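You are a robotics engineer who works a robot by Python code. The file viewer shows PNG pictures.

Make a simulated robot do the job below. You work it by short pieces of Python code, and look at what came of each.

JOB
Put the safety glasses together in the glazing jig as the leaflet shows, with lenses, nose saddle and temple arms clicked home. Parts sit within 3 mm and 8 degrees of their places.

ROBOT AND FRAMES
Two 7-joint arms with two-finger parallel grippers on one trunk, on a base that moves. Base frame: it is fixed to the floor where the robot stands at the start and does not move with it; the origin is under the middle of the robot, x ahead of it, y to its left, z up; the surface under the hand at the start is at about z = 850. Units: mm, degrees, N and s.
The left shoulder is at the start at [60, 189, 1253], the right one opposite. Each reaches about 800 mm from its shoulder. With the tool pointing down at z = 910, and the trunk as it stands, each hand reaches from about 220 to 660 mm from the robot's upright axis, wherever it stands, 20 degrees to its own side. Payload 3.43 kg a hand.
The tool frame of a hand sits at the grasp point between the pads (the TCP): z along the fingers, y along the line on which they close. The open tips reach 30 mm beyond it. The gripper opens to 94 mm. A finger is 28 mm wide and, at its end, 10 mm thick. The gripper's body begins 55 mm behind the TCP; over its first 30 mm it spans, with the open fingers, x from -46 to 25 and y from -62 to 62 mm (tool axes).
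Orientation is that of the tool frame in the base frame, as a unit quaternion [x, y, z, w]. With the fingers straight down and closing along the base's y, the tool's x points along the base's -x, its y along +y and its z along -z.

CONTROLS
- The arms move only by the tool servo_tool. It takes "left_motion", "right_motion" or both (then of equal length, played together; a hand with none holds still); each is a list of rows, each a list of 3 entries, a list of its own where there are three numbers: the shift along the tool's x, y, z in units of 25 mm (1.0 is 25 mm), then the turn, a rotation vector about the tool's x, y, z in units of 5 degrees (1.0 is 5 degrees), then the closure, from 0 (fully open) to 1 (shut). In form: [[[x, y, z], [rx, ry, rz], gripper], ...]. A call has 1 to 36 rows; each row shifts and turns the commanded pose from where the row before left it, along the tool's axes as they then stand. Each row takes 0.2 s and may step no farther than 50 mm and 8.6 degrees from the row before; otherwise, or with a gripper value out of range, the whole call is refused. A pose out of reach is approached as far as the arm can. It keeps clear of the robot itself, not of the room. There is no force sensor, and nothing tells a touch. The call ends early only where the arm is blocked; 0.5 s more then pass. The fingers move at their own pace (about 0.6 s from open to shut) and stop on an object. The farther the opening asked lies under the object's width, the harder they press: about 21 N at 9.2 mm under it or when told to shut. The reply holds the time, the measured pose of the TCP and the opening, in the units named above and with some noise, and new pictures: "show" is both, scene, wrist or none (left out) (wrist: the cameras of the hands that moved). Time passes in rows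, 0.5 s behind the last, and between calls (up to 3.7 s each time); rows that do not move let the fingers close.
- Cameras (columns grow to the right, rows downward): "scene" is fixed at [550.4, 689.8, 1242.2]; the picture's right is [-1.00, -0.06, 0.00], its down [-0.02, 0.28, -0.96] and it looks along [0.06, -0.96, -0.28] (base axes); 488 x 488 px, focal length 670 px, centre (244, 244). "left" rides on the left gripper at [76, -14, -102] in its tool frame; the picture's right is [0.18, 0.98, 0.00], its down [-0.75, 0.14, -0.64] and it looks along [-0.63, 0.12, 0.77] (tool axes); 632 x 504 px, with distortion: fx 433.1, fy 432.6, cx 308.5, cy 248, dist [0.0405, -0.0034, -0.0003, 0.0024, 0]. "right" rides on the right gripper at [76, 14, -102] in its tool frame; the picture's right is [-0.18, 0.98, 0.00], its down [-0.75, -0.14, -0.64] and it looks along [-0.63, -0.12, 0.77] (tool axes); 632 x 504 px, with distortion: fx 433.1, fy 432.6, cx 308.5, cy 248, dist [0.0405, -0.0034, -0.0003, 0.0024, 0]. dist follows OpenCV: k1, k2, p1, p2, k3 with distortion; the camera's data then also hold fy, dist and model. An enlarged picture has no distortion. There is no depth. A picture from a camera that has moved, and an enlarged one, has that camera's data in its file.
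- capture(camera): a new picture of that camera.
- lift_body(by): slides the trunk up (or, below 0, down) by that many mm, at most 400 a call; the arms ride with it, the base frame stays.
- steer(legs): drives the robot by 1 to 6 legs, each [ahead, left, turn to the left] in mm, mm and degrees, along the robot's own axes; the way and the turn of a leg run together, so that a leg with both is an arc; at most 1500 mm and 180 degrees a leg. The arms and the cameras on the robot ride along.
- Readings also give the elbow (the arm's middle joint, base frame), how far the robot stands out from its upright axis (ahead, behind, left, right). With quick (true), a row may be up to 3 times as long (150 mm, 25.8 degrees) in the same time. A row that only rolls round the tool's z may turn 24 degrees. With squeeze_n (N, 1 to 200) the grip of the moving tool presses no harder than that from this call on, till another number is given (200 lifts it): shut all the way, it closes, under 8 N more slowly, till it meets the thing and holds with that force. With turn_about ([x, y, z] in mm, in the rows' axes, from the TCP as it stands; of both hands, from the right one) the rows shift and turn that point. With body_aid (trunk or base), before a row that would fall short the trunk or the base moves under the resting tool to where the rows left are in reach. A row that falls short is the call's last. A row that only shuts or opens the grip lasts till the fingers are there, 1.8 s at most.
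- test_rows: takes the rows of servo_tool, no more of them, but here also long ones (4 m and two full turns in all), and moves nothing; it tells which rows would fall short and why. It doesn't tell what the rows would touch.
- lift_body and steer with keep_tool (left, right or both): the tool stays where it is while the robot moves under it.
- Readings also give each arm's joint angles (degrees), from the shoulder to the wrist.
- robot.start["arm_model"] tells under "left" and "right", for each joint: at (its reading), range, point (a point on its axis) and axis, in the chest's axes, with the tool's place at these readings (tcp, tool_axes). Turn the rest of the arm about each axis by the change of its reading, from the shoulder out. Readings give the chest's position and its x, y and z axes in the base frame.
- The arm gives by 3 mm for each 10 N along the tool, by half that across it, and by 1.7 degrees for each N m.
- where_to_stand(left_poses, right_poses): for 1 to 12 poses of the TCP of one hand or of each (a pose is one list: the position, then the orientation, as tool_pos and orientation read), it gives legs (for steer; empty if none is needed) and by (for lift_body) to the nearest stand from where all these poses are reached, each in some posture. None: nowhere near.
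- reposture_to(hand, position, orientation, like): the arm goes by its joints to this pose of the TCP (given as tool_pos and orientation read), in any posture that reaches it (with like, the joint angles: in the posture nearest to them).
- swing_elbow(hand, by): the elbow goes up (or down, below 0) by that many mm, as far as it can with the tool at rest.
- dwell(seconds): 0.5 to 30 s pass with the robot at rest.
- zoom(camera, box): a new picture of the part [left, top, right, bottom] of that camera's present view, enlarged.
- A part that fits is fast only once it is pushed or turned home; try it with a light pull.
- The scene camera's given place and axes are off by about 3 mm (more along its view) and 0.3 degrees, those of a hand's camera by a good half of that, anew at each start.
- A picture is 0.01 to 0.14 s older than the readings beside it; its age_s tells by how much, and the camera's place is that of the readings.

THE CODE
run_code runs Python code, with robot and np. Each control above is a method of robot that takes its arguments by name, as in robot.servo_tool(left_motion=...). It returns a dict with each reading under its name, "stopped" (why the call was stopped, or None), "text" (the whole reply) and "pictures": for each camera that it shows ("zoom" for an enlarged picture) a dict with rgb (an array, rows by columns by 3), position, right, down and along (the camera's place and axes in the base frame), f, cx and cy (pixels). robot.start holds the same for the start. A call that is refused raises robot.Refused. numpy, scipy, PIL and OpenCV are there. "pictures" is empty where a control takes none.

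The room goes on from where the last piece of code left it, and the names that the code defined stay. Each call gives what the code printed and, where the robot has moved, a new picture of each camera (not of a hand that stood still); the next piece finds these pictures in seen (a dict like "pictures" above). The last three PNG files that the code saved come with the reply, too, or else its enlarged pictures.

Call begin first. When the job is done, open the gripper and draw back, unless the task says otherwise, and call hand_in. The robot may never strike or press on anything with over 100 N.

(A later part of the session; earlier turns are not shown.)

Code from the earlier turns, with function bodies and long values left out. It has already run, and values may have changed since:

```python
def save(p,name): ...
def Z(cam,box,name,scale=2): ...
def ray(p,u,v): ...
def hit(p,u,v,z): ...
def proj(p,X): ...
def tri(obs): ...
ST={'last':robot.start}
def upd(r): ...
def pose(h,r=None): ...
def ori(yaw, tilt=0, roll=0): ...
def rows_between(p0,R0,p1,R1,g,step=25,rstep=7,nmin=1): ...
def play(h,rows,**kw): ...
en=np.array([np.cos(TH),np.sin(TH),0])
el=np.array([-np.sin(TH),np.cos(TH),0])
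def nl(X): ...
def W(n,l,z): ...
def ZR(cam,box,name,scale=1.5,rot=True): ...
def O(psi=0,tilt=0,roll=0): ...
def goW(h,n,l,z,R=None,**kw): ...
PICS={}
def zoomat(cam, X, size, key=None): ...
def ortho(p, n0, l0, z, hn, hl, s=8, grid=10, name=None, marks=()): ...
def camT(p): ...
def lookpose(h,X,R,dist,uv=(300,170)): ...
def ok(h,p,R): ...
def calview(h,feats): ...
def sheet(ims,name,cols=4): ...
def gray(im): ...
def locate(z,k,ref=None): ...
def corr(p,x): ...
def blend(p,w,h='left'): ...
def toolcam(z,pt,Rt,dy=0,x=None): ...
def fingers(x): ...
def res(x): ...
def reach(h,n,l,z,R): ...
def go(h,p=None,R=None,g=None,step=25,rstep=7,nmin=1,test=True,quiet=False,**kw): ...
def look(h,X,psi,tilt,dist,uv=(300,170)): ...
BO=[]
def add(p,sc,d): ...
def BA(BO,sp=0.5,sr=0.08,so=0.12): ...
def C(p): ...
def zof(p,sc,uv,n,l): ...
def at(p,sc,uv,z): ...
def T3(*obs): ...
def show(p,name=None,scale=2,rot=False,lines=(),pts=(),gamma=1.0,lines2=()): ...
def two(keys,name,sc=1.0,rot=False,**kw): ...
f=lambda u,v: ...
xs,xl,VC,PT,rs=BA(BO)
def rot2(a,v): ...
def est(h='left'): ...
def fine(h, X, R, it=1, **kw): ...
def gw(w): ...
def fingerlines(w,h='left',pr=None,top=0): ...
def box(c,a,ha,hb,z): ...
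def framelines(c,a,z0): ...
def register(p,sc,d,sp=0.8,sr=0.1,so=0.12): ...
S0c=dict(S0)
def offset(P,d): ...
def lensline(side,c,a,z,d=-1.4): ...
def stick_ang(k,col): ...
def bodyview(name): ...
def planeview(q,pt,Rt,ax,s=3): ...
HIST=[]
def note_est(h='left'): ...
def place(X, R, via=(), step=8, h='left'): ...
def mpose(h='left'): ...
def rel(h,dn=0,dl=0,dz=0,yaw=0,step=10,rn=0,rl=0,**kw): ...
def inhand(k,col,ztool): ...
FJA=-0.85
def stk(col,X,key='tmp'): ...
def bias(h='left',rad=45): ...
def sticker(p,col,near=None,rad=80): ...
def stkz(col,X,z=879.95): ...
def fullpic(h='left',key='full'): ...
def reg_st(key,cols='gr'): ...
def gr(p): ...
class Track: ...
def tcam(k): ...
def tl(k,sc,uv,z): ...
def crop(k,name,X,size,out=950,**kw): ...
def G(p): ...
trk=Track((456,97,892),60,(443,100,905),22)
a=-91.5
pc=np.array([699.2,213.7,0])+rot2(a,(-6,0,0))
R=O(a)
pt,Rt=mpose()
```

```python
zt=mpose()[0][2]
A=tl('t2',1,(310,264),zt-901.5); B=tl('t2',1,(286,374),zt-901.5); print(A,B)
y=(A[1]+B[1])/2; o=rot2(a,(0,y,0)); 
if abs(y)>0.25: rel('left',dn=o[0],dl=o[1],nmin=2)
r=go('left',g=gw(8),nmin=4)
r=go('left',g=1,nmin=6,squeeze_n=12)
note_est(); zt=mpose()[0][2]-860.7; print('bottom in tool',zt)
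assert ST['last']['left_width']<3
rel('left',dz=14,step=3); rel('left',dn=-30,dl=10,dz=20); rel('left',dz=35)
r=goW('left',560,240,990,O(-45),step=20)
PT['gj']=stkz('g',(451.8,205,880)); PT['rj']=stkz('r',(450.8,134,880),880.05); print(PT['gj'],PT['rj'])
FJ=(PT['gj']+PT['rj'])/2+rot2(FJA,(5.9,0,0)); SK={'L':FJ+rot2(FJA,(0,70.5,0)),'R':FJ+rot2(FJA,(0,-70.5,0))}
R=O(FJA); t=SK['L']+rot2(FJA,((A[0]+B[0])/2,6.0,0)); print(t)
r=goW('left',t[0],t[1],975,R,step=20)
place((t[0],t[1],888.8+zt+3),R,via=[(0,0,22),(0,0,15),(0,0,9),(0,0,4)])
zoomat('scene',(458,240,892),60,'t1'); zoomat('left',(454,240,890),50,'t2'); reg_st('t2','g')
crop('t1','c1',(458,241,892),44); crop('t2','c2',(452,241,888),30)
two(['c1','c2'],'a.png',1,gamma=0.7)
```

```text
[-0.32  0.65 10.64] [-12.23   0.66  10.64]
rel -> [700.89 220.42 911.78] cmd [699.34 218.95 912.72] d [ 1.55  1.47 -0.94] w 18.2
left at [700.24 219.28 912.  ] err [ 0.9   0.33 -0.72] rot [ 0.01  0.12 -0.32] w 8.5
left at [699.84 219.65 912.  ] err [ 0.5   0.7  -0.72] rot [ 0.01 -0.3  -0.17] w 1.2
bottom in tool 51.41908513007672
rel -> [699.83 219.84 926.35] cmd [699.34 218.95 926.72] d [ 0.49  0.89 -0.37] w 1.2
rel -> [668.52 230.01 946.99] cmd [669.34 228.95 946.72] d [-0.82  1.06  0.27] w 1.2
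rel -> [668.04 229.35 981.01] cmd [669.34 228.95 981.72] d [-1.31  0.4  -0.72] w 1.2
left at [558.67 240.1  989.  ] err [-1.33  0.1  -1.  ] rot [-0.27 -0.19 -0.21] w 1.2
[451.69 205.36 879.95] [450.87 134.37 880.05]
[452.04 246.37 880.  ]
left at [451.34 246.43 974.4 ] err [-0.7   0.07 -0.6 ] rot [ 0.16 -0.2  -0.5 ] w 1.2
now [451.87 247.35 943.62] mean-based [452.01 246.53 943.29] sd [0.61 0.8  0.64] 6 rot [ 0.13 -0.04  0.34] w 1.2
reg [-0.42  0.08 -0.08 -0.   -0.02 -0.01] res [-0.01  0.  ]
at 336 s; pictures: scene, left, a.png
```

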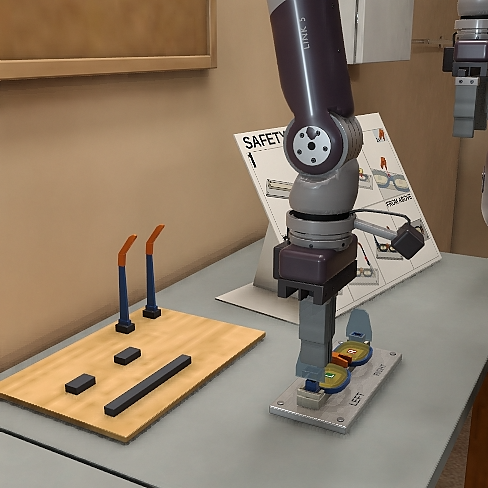

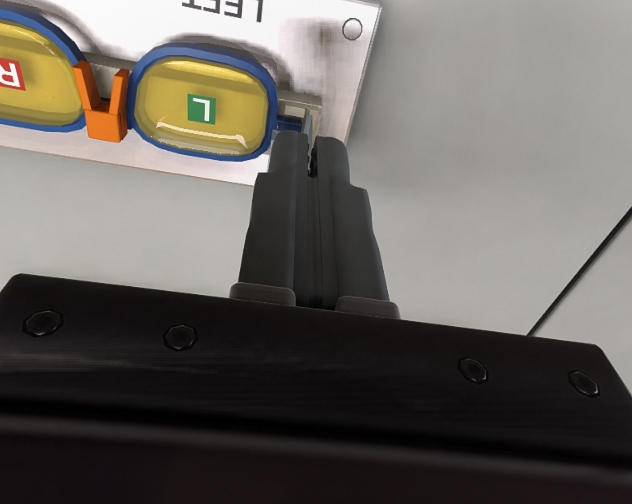

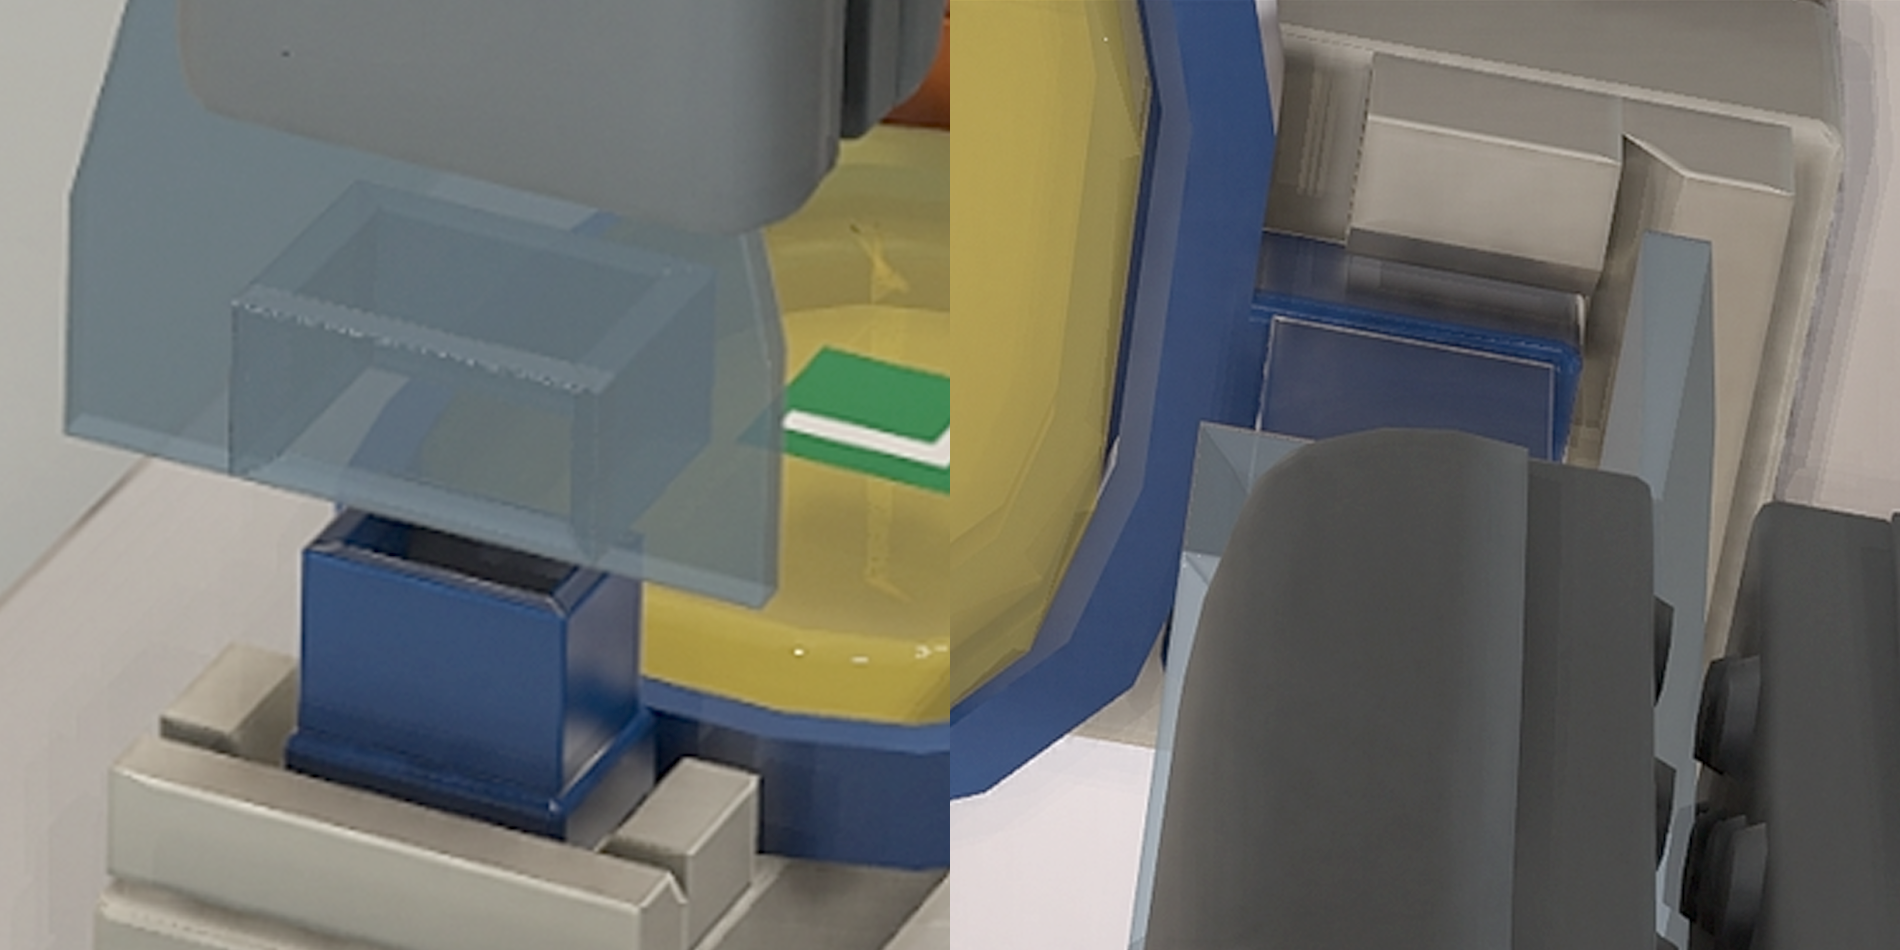

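```python
ct=T3(('c1',1,(716,268)),('c2',1,(233,555))); cb=T3(('c1',1,(708,440)),('c2',1,(249,421))); po=T3(('c1',1,(763,608)),('c2',1,(761,241))); pi=T3(('c1',1,(779,591)),('c2',1,(696,231)))
print(ct,cb,po,pi)
print('plate far',at('c1',1,(64,433),po[0][2]))
sp=T3(('c1',1,(558,797)),('c2',1,(607,365))); sm=T3(('c1',1,(640,712)),('c2',1,(321,317))); print(sp,sm)
def onl(k,uv,l):
    o,d=ray(G(k),*uv); return nl(o+d*(l-o@el)/(d@el))
print('socket top',onl('c1',(563,617),sp[0][1]),onl('c1',(303,550),sp[0][1]-0.2))
print('collar top at plate',onl('c1',(598,395),po[0][1]-0.1),onl('c1',(233,303),po[0][1]-0.35))
```

```text
(array([449.41, 234.08, 901.3 ]), [0.08, 0.08]) (array([449.44, 234.02, 892.63]), [0.14, 0.14]) (array([441.24, 247.85, 892.84]), [0.04, 0.04]) (array([441.26, 245.96, 892.8 ]), [0.02, 0.02])
plate far [475.29 247.77 892.84]
(array([451.77, 244.95, 879.28]), [0.08, 0.08]) (array([451.68, 235.79, 879.26]), [0.01, 0.01])
socket top [451.92 244.95 888.3 ] [464.7  244.75 888.27]
collar top at plate [449.5  247.75 901.2 ] [467.3 247.5 901.2]
at 336 s; pictures: none, as the robot has not moved
```

```python
trk=Track((458,240,892),60,(446,256,912),22)
rel('left',dl=-0.55,dz=-3.2,step=1.2); d,sc=trk('t1'); print(d,sc); tot=3.2
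for i in range(9):
    corr_n=float(np.clip(-d[0],-0.3,0.3)) if abs(d[0])>0.25 else 0
    rel('left',dn=corr_n,dz=-1.25,nmin=2); tot+=1.25; d,sc=trk('t1'); print(d,sc,tot)
    if tot+d[2]>2.0: break
zoomat('left',(454,240,888),50,'t2'); two(['t1','t2'],'a.png',1.3)
```

```text
rel -> [451.98 245.67 939.99] cmd [451.93 244.78 940.83] d [ 0.05  0.9  -0.84] w 1.2
[ 3.1   0.   -3.41] 0.89
rel -> [452.01 245.42 939.57] cmd [451.63 244.78 939.58] d [ 0.38  0.64 -0.01] w 1.2
[ 3.57  0.   -4.02] 0.88 4.45
rel -> [451.83 245.85 937.63] cmd [451.33 244.78 938.33] d [ 0.5   1.07 -0.71] w 1.2
[ 4.68  0.   -5.49] 0.87 5.7
rel -> [452.11 246.05 936.65] cmd [451.03 244.78 937.08] d [ 1.09  1.27 -0.43] w 1.2
[ 5.71  0.   -6.92] 0.86 6.95
rel -> [451.41 246.12 935.1 ] cmd [450.73 244.78 935.83] d [ 0.68  1.34 -0.73] w 1.2
[ 6.22  0.   -8.05] 0.84 8.2
rel -> [451.82 245.7  935.06] cmd [450.43 244.78 934.58] d [1.39 0.92 0.47] w 1.2
[ 6.72  0.   -8.64] 0.83 9.45
rel -> [451.17 246.09 932.84] cmd [450.13 244.78 933.33] d [ 1.05  1.31 -0.49] w 1.2
[  7.81   0.   -10.32] 0.78 10.7
rel -> [450.92 245.72 930.5 ] cmd [449.83 244.78 932.08] d [ 1.09  0.94 -1.59] w 1.2
[  8.29   0.   -11.68] 0.63 11.95
rel -> [450.51 246.42 930.25] cmd [449.53 244.78 930.83] d [ 0.99  1.64 -0.59] w 1.2
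[  8.22   0.   -12.94] 0.6 13.2
rel -> [450.47 246.52 930.14] cmd [449.23 244.78 929.58] d [1.24 1.74 0.56] w 1.2
[  8.25   0.   -12.83] 0.59 14.45
at 344 s; pictures: scene, left, a.png
```

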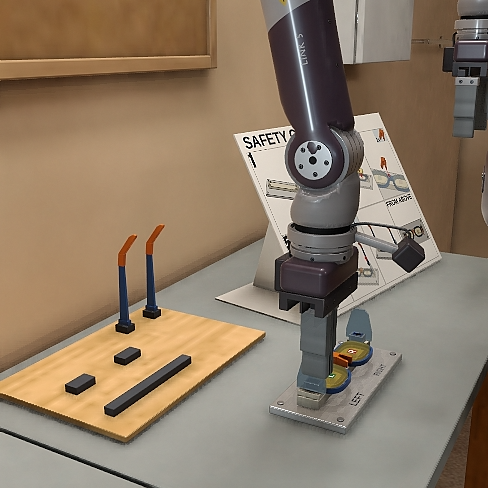

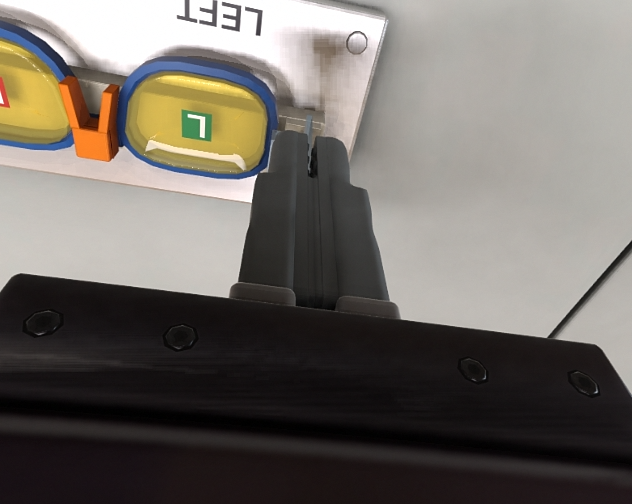

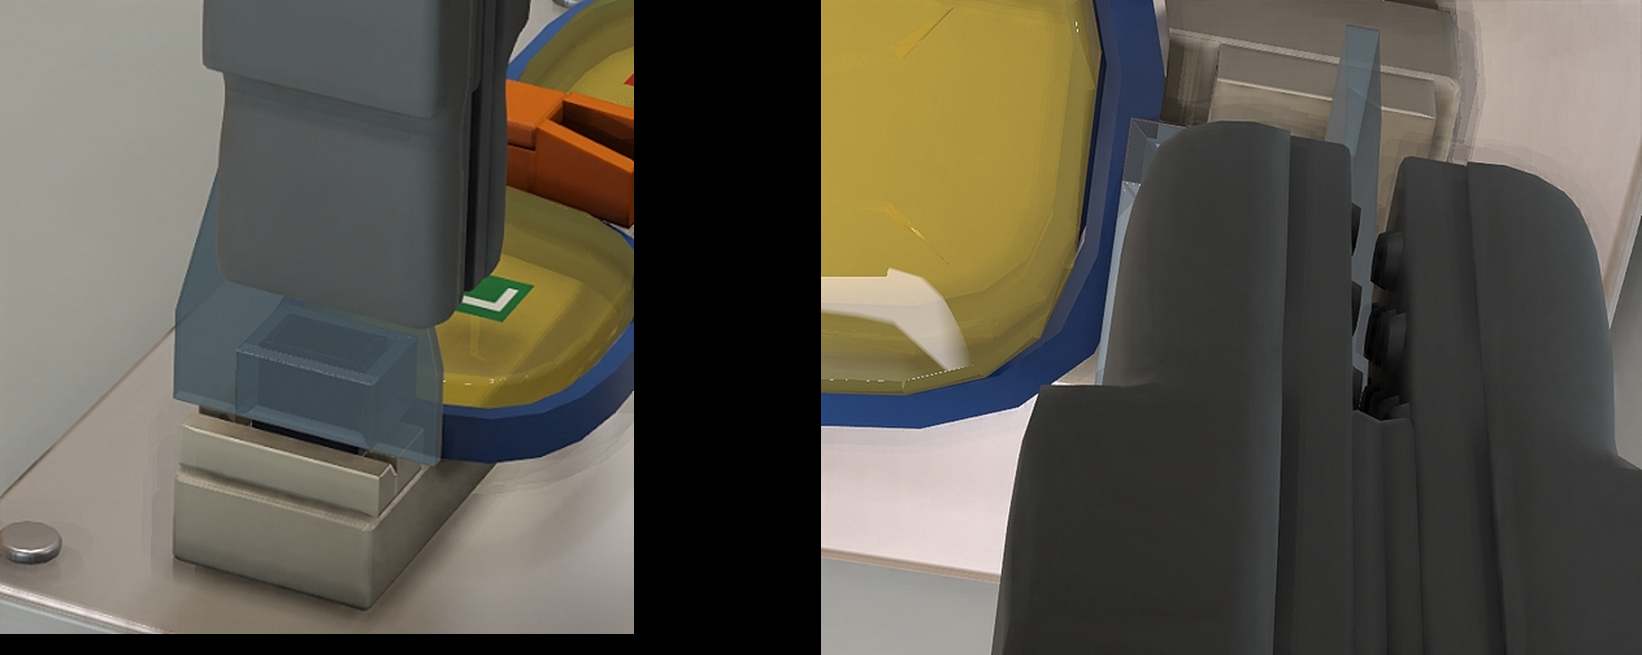

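```python
rel('left',dn=2.0,dz=0.3,step=0.7)
zoomat('scene',(458,240,892),60,'t1')
r=go('left',g=gw(22),nmin=5); assert ST['last']['left_width']>18
rel('left',dz=45,step=8)
zoomat('scene',(458,240,895),60,'t2'); 
PT['gj']=stkz('g',(451.8,205,880)); PT['rj']=stkz('r',(450.8,134,880),880.05); print(PT['gj'],PT['rj'])
zoomat('scene',(456,97,895),60,'t3'); two(['t1','t2','t3'],'a.png',1.3)
```

```text
rel -> [451.03 246.4  929.64] cmd [451.23 244.78 929.88] d [-0.2   1.63 -0.25] w 1.2
left at [453.27 245.13 928.8 ] err [ 2.05  0.35 -1.08] rot [ 0.31  0.05 -0.04] w 22.2
rel -> [452.55 245.97 974.45] cmd [451.23 244.78 974.88] d [ 1.33  1.19 -0.43] w 22.2
[451.16 205.11 879.95] [450.57 134.13 880.05]
at 347 s; pictures: scene, left, a.png
```

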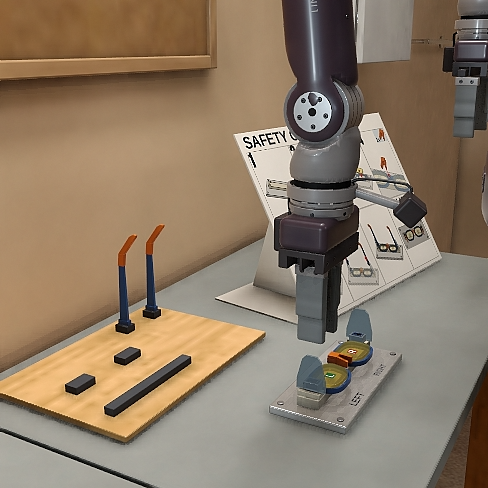

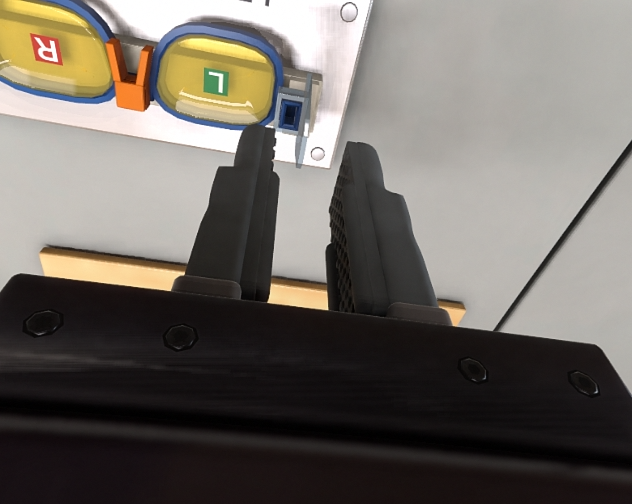

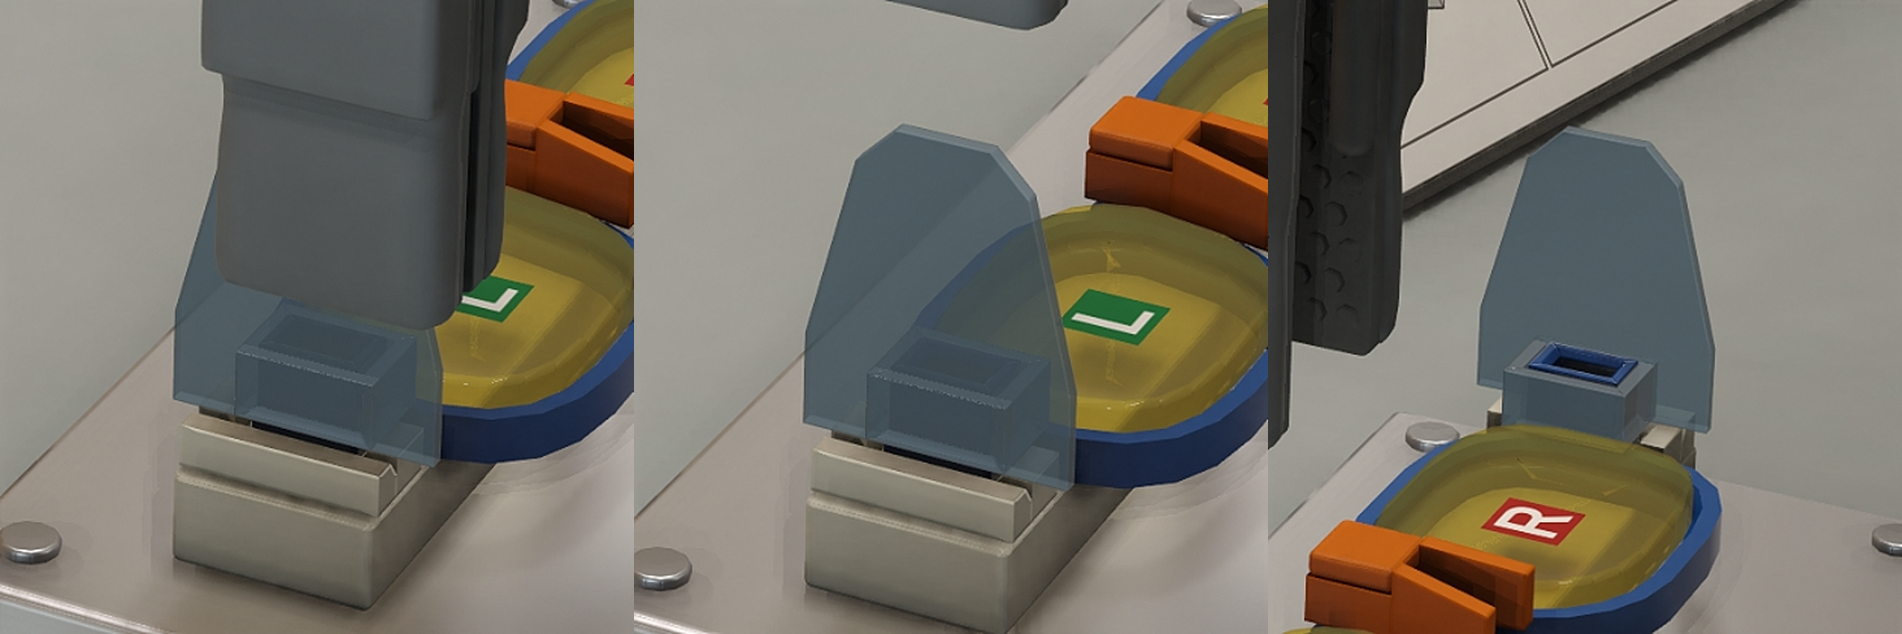

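```python
r=goW('left',560,190,1030,O(0,10),g=0)
look('left',(760,155,935),0,28,300,(300,150)); zoomat('left',(755,155,935),190,'arm2')
fu=fullpic(key='arm2f')
zoomat('scene',(760,150,930),170,'armS2')
show(G('arm2'),'a.png',2)
look('left',(830,250,1130),0,60,330,(300,150)); fullpic(key='wall'); fullpic_s=dict(robot.capture(camera='scene')['pictures']['scene']); fullpic_s['cam']='scene'; PICS['wallS']=fullpic_s
```

```text
left at [ 562.36  190.07 1029.1 ] err [ 2.36  0.07 -0.9 ] rot [ 0.04 -0.1  -0.39] w 94.0
left at [ 629.49  148.33 1052.9 ] err [ 0.44 -0.69  0.36] rot [ 0.2   0.06 -0.19] w 94.0
Traceback (most recent call last):
  File "code85", line 7, in <module>
    look('left',(830,250,1130),0,60,330,(300,150)); fullpic(key='wall'); fullpic_s=dict(robot.capture(camera='scene')['pictures']['scene']); fullpic_s['cam']='scene'; PICS['wallS']=fullpic_s
    ~~~~^^^^^^^^^^^^^^^^^^^^^^^^^^^^^^^^^^^^^^^^^^
  File "code23", line 17, in look
    R=O(psi,tilt); p=lookpose(h,X,R,dist,uv); return go(h,p,R)
                                                     ~~^^^^^^^
  File "code23", line 8, in go
    if 'every row is in reach' not in t: raise RuntimeError(t)
                                         ^^^^^^^^^^^^^^^^^^^^^
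RuntimeError: left hand would fall short: row 4, 5 (row 4: joint 2, 5 at its end (1 is at the shoulder); short by 29.0 mm and 7.0 degrees; another posture of the arm reaches the last pose; with body_aid the robot looks for a place from which the rows are in reach)
at 351 s; pictures: scene, left, a.png
```

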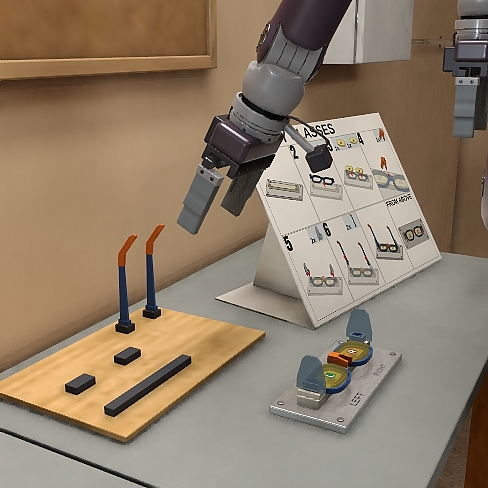

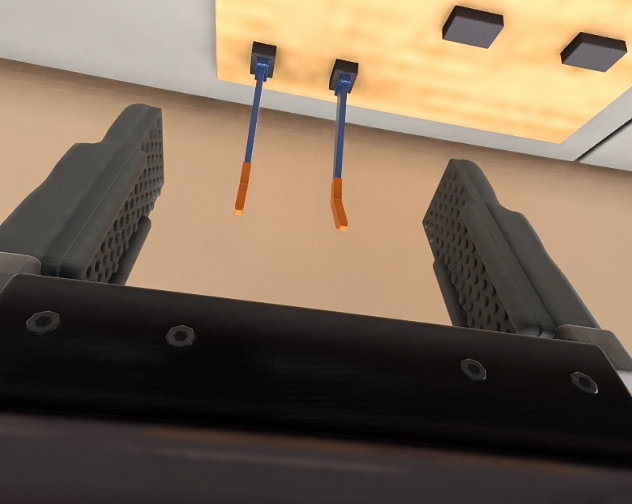

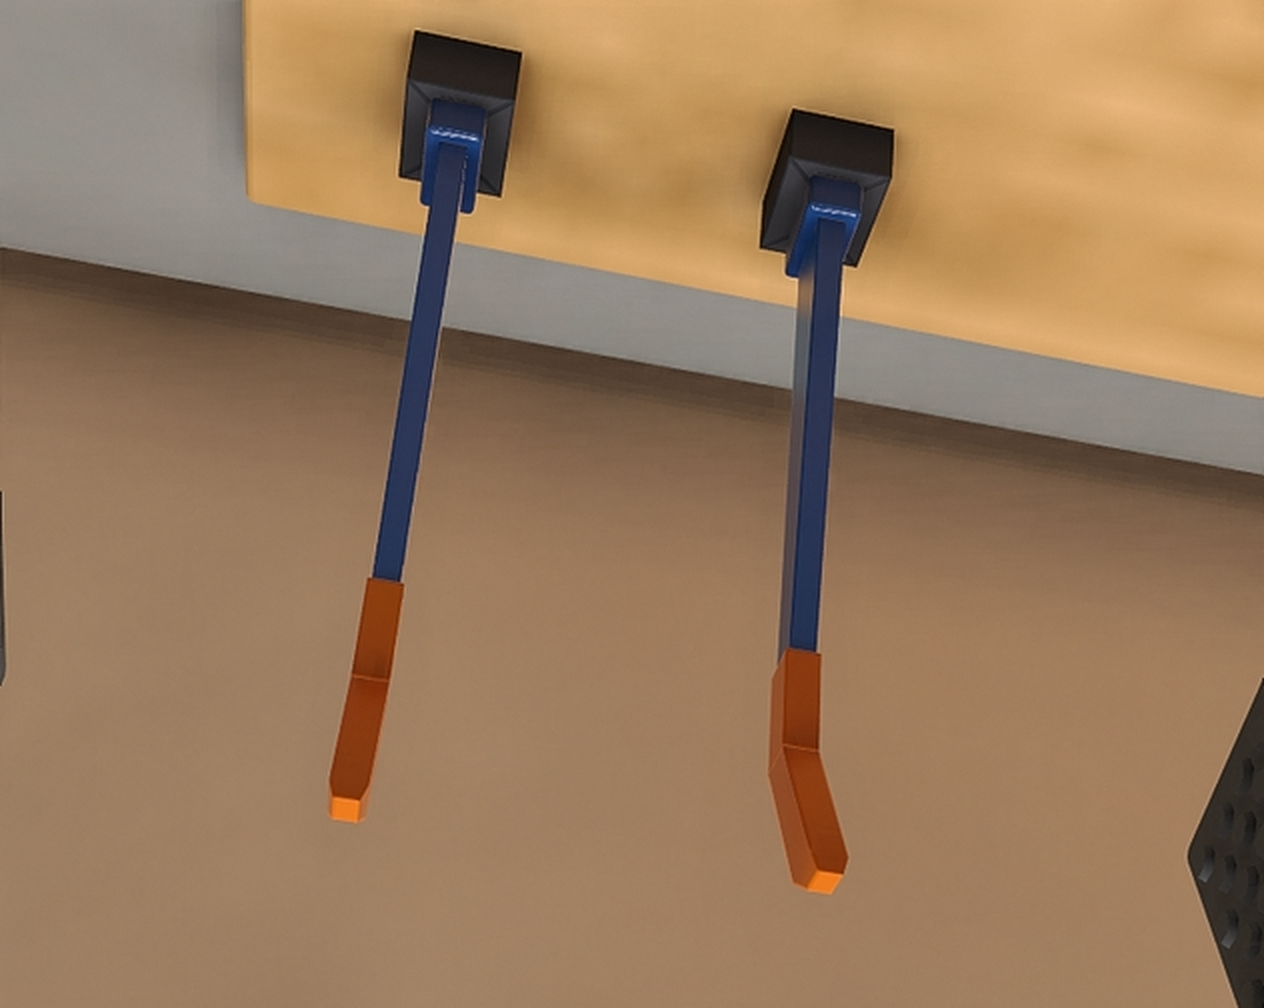

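```python
add('arm2',2,dict(a1bm=(793,109),a1bp=(894,129),a1sm=(786,649),a1sp=(821,654),a1km=(783,745),a1kp=(819,750),a1tm=(816,869),a1tp=(844,873),
 a2bm=(415,30),a2bp=(522,53),a2sm=(368,578),a2sp=(404,583),a2km=(352,675),a2kp=(389,680),a2tm=(333,794),a2tp=(362,799)))
for k in sorted(PT):
    if k[0]=='a':
        X,e=tri([(G(p),*uv) for p,kk,uv in BO if kk==k]); print(k,nl(X),e); PT[k]=nl(X)
def onn(p,uv,n):
    o,d=ray(G(p),*uv); return nl(o+d*(n-o@en)/(d@en))
print('board',onn(S0c,(0,75),830),onn(S0c,(217,68),830),'cabinet',onn(S0c,(300,62),830))
a=-1.0; pc=np.array([752.0,(PT['a1sm'][1]+PT['a1sp'][1]+PT['a1km'][1]+PT['a1kp'][1])/4+0.05,0]); R=O(a)
r=goW('left',690,pc[1],1055,O(a,5),g=gw(24))
r=goW('left',pc[0]-6,pc[1],1045,R)
place((pc[0],pc[1],968),R,via=[(-3,0,60),(0,0,45),(0,0,30),(0,0,18),(0,0,8)],step=8)
zoomat('scene',(755,185,940),170,'t1'); zoomat('left',(750,pc[1],965),60,'t2'); two(['t1','t2'],'a.png',1.4)
```

```text
a1bm [750.98 176.03 860.88] [1.11, 0.1, 1.09]
a1bp [751.04 192.55 860.99] [0.99, 0.06, 1.02]
a1km [755.21 181.81 972.92] [1.09, 0.02, 1.1]
a1kp [754.9  186.77 973.03] [0.97, 0.12, 0.95]
a1sm [757.3  181.78 955.91] [1.12, 0.13, 1.11]
a1sp [757.04 186.75 955.96] [1.0, 0.29, 0.96]
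a1tm [ 734.11  182.89 1001.65] [0.95, 0.08, 0.95]
a1tp [ 734.29  186.51 1001.54] [0.95, 0.16, 0.93]
a2bm [749.63 115.94 861.02] [1.3, 0.12, 1.29]
a2bp [749.91 132.62 861.12] [1.15, 0.13, 1.21]
a2km [753.92 121.79 972.91] [1.22, 0.09, 1.27]
a2kp [753.78 126.76 972.93] [1.19, 0.06, 1.23]
a2sm [755.8  121.7  956.07] [1.21, 0.08, 1.24]
a2sp [755.71 126.67 956.02] [1.18, 0.14, 1.19]
a2tm [ 732.75  122.97 1001.8 ] [1.08, 0.19, 1.15]
a2tp [ 733.13  126.51 1001.59] [1.15, 0.07, 1.19]
board [ 830.    297.58 1206.44] [ 830.   -183.36 1201.77] cabinet [ 830.   -536.17 1205.38]
left at [ 690.78  184.42 1054.9 ] err [ 0.78  0.09 -0.1 ] rot [ 0.1   0.08 -0.37] w 59.0
left at [ 745.82  183.27 1045.4 ] err [-0.18 -1.06  0.4 ] rot [ 0.2   0.16 -0.35] w 29.4
now [752.58 184.96 967.43] mean-based [752.24 184.43 967.6 ] sd [0.31 0.45 0.2 ] 4 rot [-0.07  0.14 -0.14] w 24.2
at 359 s; pictures: scene, left, a.png
```

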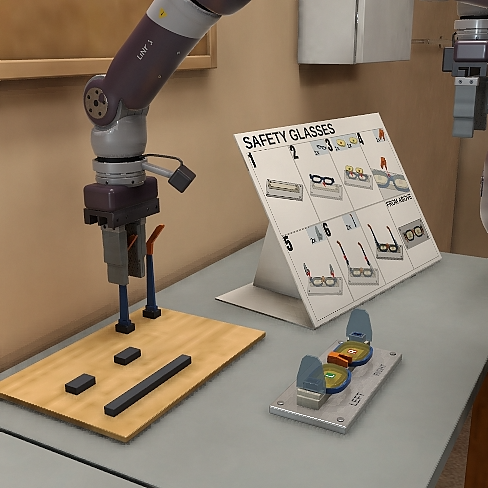

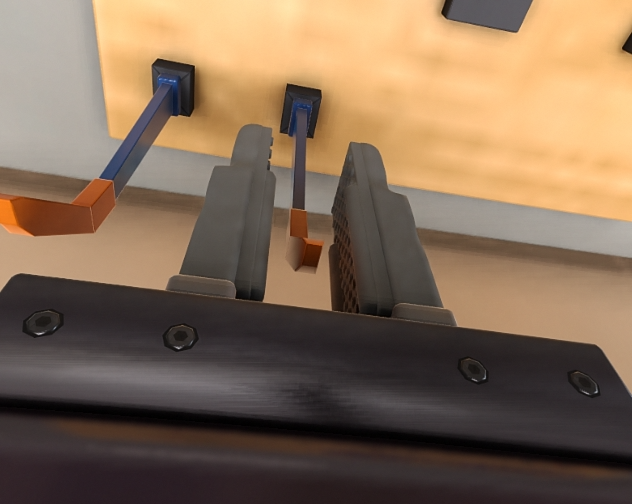

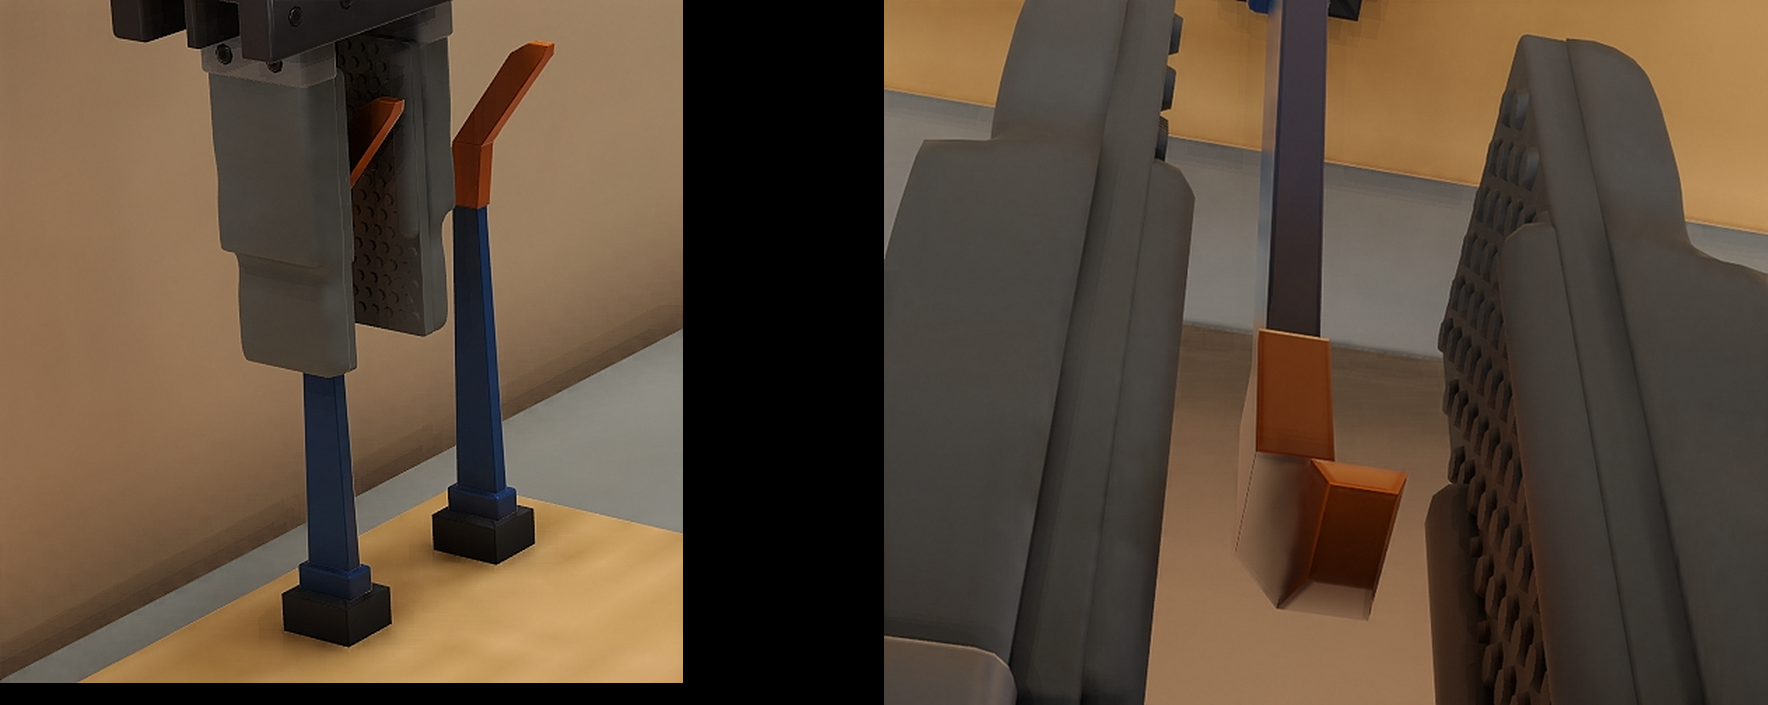

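```python
zt=mpose()[0][2]
A=tl('t2',1.4,(1260-884,330),zt-956); B=tl('t2',1.4,(1328-884,339),zt-956); print(A,B)
A2=tl('t2',1.4,(1256-884,452),zt-973); B2=tl('t2',1.4,(1335-884,459),zt-973); print(A2,B2)
y=(A[1]+B[1]+A2[1]+B2[1])/4
rel('left',dn=2,dl=y,nmin=2)
r=go('left',g=gw(11),nmin=4)
r=go('left',g=1,nmin=6,squeeze_n=200)
note_est(); ZG=mpose()[0][2]; print(ZG)
assert 2<ST['last']['left_width']<6
zoomat('scene',(760,185,875),50,'t0')
rel('left',dz=6,step=1.5); zoomat('scene',(760,185,880),50,'t1')
rel('left',dz=14,step=3); zoomat('scene',(760,185,885),50,'t2')
two(['t0','t1','t2'],'a.png',1.3)
```

```text
[-4.74 -3.6  11.6 ] [-4.63  1.42 11.6 ]
[-2.64 -3.72 -5.4 ] [-2.28  1.47 -5.4 ]
rel -> [754.68 184.34 967.53] cmd [752.76 183.23 967.6 ] d [ 1.92  1.11 -0.07] w 24.2
left at [755.03 184.36 968.2 ] err [2.27 1.13 0.6 ] rot [ 0.2  -0.13 -0.4 ] w 10.8
left at [754.72 184.55 968.2 ] err [1.96 1.32 0.6 ] rot [ 0.2  -0.13 -0.4 ] w 8.6
967.6844788214307
Traceback (most recent call last):
  File "code87", line 10, in <module>
    assert 2<ST['last']['left_width']<6
           ^^^^^^^^^^^^^^^^^^^^^^^^^^^^
AssertionError
at 362 s; pictures: scene, left
```

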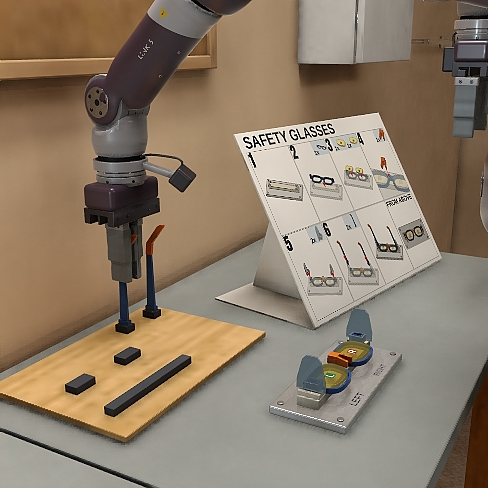

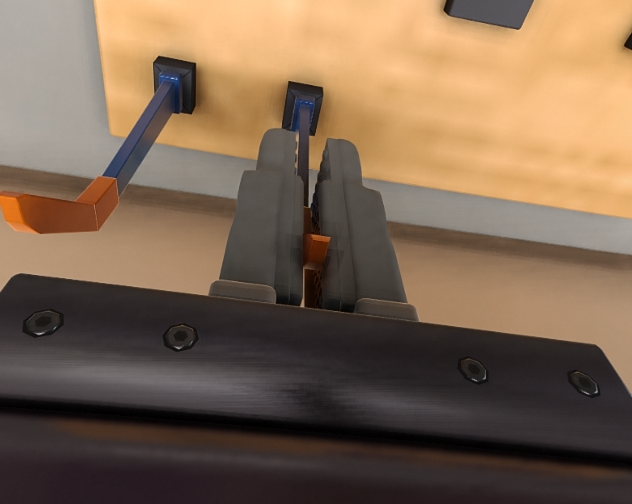

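```python
r=go('left',g=gw(26),nmin=4)
rel('left',dz=75,step=10)
def armgrip(bend,tilt,a,x=-3.5,z=6):
    R=O(a,tilt); return nl(W(*bend)-R.apply([x,0,z])),R
r=goW('left',640,185,1060,O(-1,15))
for tilt in (20,25,30):
    for nm,b in dict(tray1=(759.3,184.4,973),tray2=(758,124.2,973),R=(454.5,99,991),Rhi=(454.5,99,1035),L=(456,240,991),Lhi=(456,240,1035)).items():
        X,R=armgrip(b,tilt,-1); print(tilt,nm,X,reach('left',*X,R)[:230])
```

```text
left at [754.9  184.63 968.2 ] err [2.14 1.4  0.6 ] rot [ 0.17 -0.02 -0.4 ] w 25.9
rel -> [ 753.92  183.44 1041.7 ] cmd [ 752.76  183.23 1042.6 ] d [ 1.16  0.21 -0.9 ] w 25.9
left at [ 639.92  186.07 1060.1 ] err [-0.08  1.07  0.1 ] rot [ 0.02 -0.22 -0.36] w 25.9
20 tray1 [753.96 184.49 977.44] every row is in reach
20 tray2 [752.66 124.29 977.44] every row is in reach
20 R [449.16  99.09 995.44] left hand would fall short: row 4 (row 4: the arm would meet the robot's body; short by 20.0 mm and 0.0 degrees; the last pose is in reach with the trunk moved by 50.0 mm; with body_aid the robot looks for a place from which the r
20 Rhi [ 449.16   99.09 1039.44] left hand would fall short: row 4 (row 4: the arm would meet the robot's body; short by 19.0 mm and 0.0 degrees; the last pose is in reach with the trunk moved by -50.0 mm; with body_aid the robot looks for a place from which the 
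20 L [450.66 240.09 995.44] left hand would fall short: row 4 (row 4: the arm would meet the robot's body; short by 17.0 mm and 0.0 degrees; the last pose is in reach with the trunk moved by 50.0 mm; with body_aid the robot looks for a place from which the r
20 Lhi [ 450.66  240.09 1039.44] left hand would fall short: row 4 (row 4: the arm would meet the robot's body; short by 17.0 mm and 0.0 degrees; the last pose is in reach with the trunk moved by -50.0 mm; with body_aid the robot looks for a place from which the 
25 tray1 [753.59 184.5  976.96] every row is in reach
25 tray2 [752.29 124.3  976.96] every row is in reach
25 R [448.79  99.1  994.96] left hand would fall short: row 4 (row 4: the arm would meet the robot's body; short by 26.0 mm and 1.0 degrees; the last pose is in reach with the trunk moved by -150.0 mm; with body_aid the robot looks for a place from which the
25 Rhi [ 448.79   99.1  1038.96] left hand would fall short: row 4 (row 4: the arm would meet the robot's body; short by 25.0 mm and 1.0 degrees; the last pose is in reach with the trunk moved by -100.0 mm; with body_aid the robot looks for a place from which the
25 L [450.29 240.1  994.96] left hand would fall short: row 3, 4 (row 3: joint 2 at its end (1 is at the shoulder); short by 41.0 mm and 2.0 degrees; the last pose is in reach with the trunk moved by 150.0 mm; with body_aid the robot looks for a place from w
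25 Lhi [ 450.29  240.1  1038.96] left hand would fall short: row 4 (row 4: the arm would meet the robot's body; short by 23.0 mm and 1.0 degrees; no clear posture reaches the last pose from here; it does with the base -71.0 mm ahead and 71.0 to the left; it does 
30 tray1 [753.27 184.51 976.45] every row is in reach
30 tray2 [751.97 124.31 976.45] every row is in reach
30 R [448.47  99.11 994.45] left hand would fall short: row 4 (row 4: the arm would meet the robot's body; short by 27.0 mm and 2.0 degrees; the last pose is in reach with the trunk moved by -150.0 mm; with body_aid the robot looks for a place from which the
30 Rhi [ 448.47   99.11 1038.45] left hand would fall short: row 4 (row 4: the arm would meet the robot's body; short by 30.0 mm and 2.0 degrees; the last pose is in reach with the trunk moved by -100.0 mm; with body_aid the robot looks for a place from which the
30 L [449.97 240.11 994.45] left hand would fall short: row 2, 3, 4 (row 2: joint 2 at its end (1 is at the shoulder); short by 5.0 mm and 1.0 degrees; no clear posture reaches the last pose from here; it does with the base -71.0 mm ahead and 71.0 to the lef
30 Lhi [ 449.97  240.11 1038.45] left hand would fall short: row 3, 4 (row 3: joint 2 at its end (1 is at the shoulder); short by 49.0 mm and 4.0 degrees; no clear posture reaches the last pose from here; it does with the base -71.0 mm ahead and 71.0 to the left;
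at 367 s; pictures: scene, left
```

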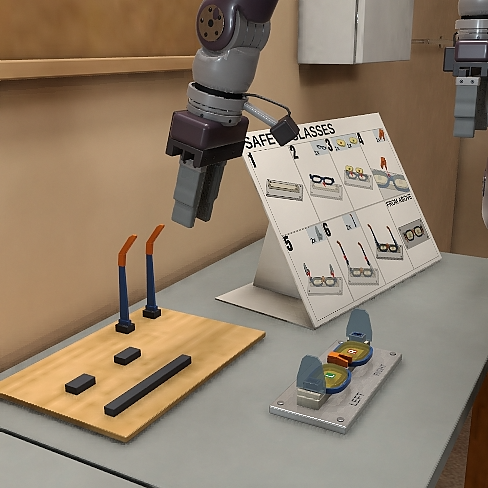

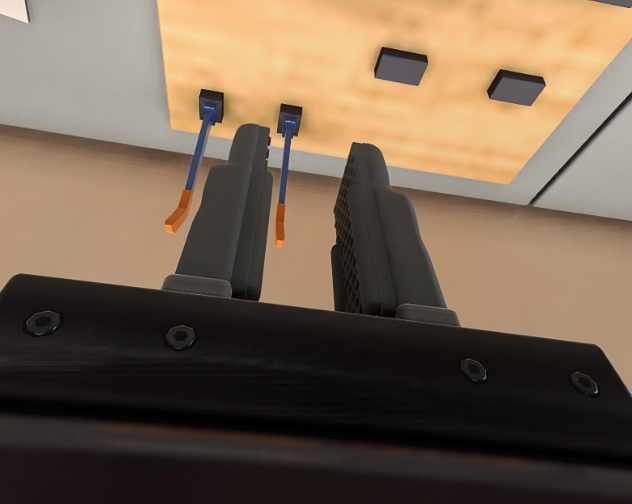

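```python
r=upd(robot.steer(legs=[[-100,0,0]]))
print(r['robot x, y, heading'],nl([*r['robot x, y, heading'][:2],0]))
CMD={h:pose(h) for h in ('left','right')}; HIST.clear()
for tilt in (28,):
    for nm,b in dict(tray1=(759.3,184.4,973),tray2=(758,124.2,973),tray2hi=(758,124.2,1010),R=(454.5,99,991),Rhi=(454.5,99,1045),L=(456,240,991),Lhi=(456,240,1045)).items():
        X,R=armgrip(b,tilt,-1); print(tilt,nm,X,reach('left',*X,R)[:230])
```

```text
[82.5, 13.0, -25.3] [69.28 46.65  0.  ]
28 tray1 [753.39 184.5  976.65] every row is in reach
28 tray2 [752.09 124.3  976.65] every row is in reach
28 tray2hi [ 752.09  124.3  1013.65] every row is in reach
28 R [448.59  99.1  994.65] every row is in reach
28 Rhi [ 448.59   99.1  1048.65] every row is in reach
28 L [450.09 240.1  994.65] every row is in reach
28 Lhi [ 450.09  240.1  1048.65] every row is in reach
at 368 s; pictures: scene, right, left
```

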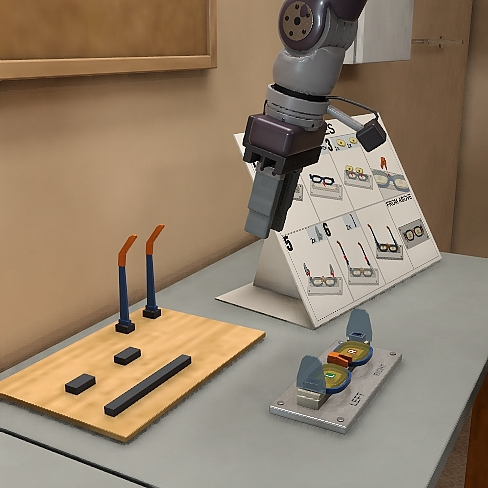

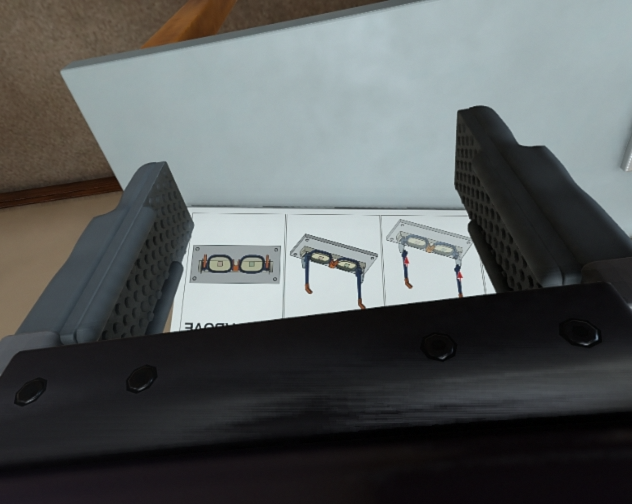

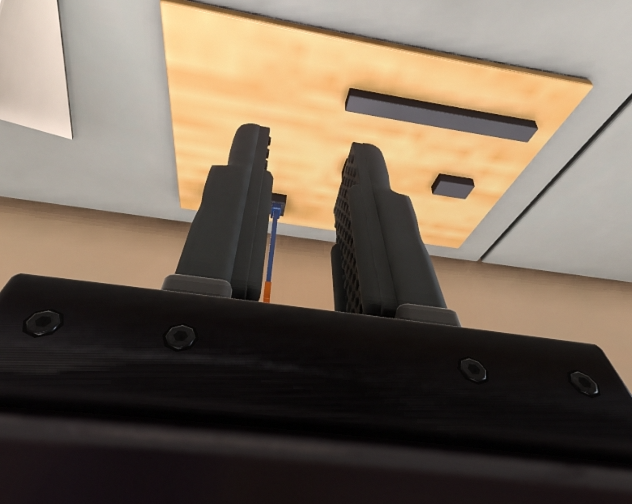

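```python
for tilt in (18,):
    for nm,b in dict(tray1=(759.3,184.4,973),tray2=(758,124.2,973),tray2hi=(758,124.2,1020),R=(454.5,99,991),Rhi=(454.5,99,1045),L=(456,240,991),Lhi=(456,240,1045)).items():
        X,R=armgrip(b,tilt,-1,-7,16); print(tilt,nm,X,reach('left',*X,R)[:230])
q=G('armS2')
for nm,uv in dict(bend_far=(352,327),bend_near=(401,336),sl_far=(348,433),sl_near=(396,444),tip_near=(503,182),tip_nearfull=(495,192),tip_far=(446,178),sh_far=(351,920),sh_near=(437,936),shb_far=(353,953),shb_near=(438,974),blk_near=(431,990),blk_far=(324,964)).items():
    o,d=ray(G('armS'),uv[0]/2.2,uv[1]/2.2); l=186.8 if nm[:2] not in ('sh','bl') else (188.4 if nm[:2]=='sh' else 192.5)
    print(nm,nl(o+d*(l-o@el)/(d@el)))
```

```text
18 tray1 [747.7  184.6  986.05] every row is in reach
18 tray2 [746.4  124.4  986.05] every row is in reach
18 tray2hi [ 746.4   124.4  1033.05] every row is in reach
18 R [ 442.9    99.2  1004.05] every row is in reach
18 Rhi [ 442.9    99.2  1058.05] every row is in reach
18 L [ 444.4   240.2  1004.05] every row is in reach
18 Lhi [ 444.4   240.2  1058.05] every row is in reach
bend_far [764.02 186.8  972.94]
bend_near [754.83 186.8  972.92]
sl_far [765.9  186.8  956.02]
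sl_near [756.84 186.8  955.73]
tip_near [734.48 186.8  999.46]
tip_nearfull [736.03 186.8  997.73]
tip_far [744.92 186.8  998.64]
sh_far [769.23 188.4  877.16]
sh_near [752.6  188.4  877.92]
shb_far [769.2  188.4  871.69]
shb_near [752.79 188.4  871.62]
blk_near [750.94 192.5  870.93]
blk_far [771.58 192.5  870.91]
at 368 s; pictures: scene
```

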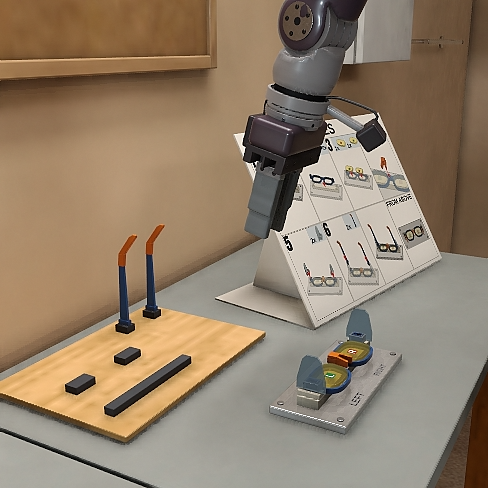

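```python
TILT=18
def approach_arm(bend):
    X,R=armgrip(bend,TILT,-1,-7,16); u=nl(R.apply([0,0,-1]))
    r=go('left',W(*(X+75*u)),R,g=gw(25),step=20)
    place(X,R,via=[58*u,42*u,28*u,16*u,7*u],step=8); return X,R
X,R=approach_arm((759.4,184.3,972.9))
zoomat('scene',(750,185,975),80,'t1'); zoomat('left',(750,184.4,975),55,'t2')
pt,Rt=mpose()
rails=[[nl(pt+Rt.apply(a)) for a in ([s*8.5,-10.5,3],[s*8.5,-10.5,-35])] for s in (1,-1)]
two(['t1','t2'],'a.png',1.4,lines=fingerlines(25,pr=mpose())+rails)
```

```text
left at [ 726.79  187.41 1055.  ] err [ 2.16  2.51 -2.28] rot [0.01 0.41 0.26] w 25.9
now [747.77 183.55 985.53] mean-based [747.79 184.31 985.87] sd [0.43 0.5  0.6 ] 5 rot [ 0.28  0.13 -0.1 ] w 25.9
at 377 s; pictures: scene, left, a.png
```

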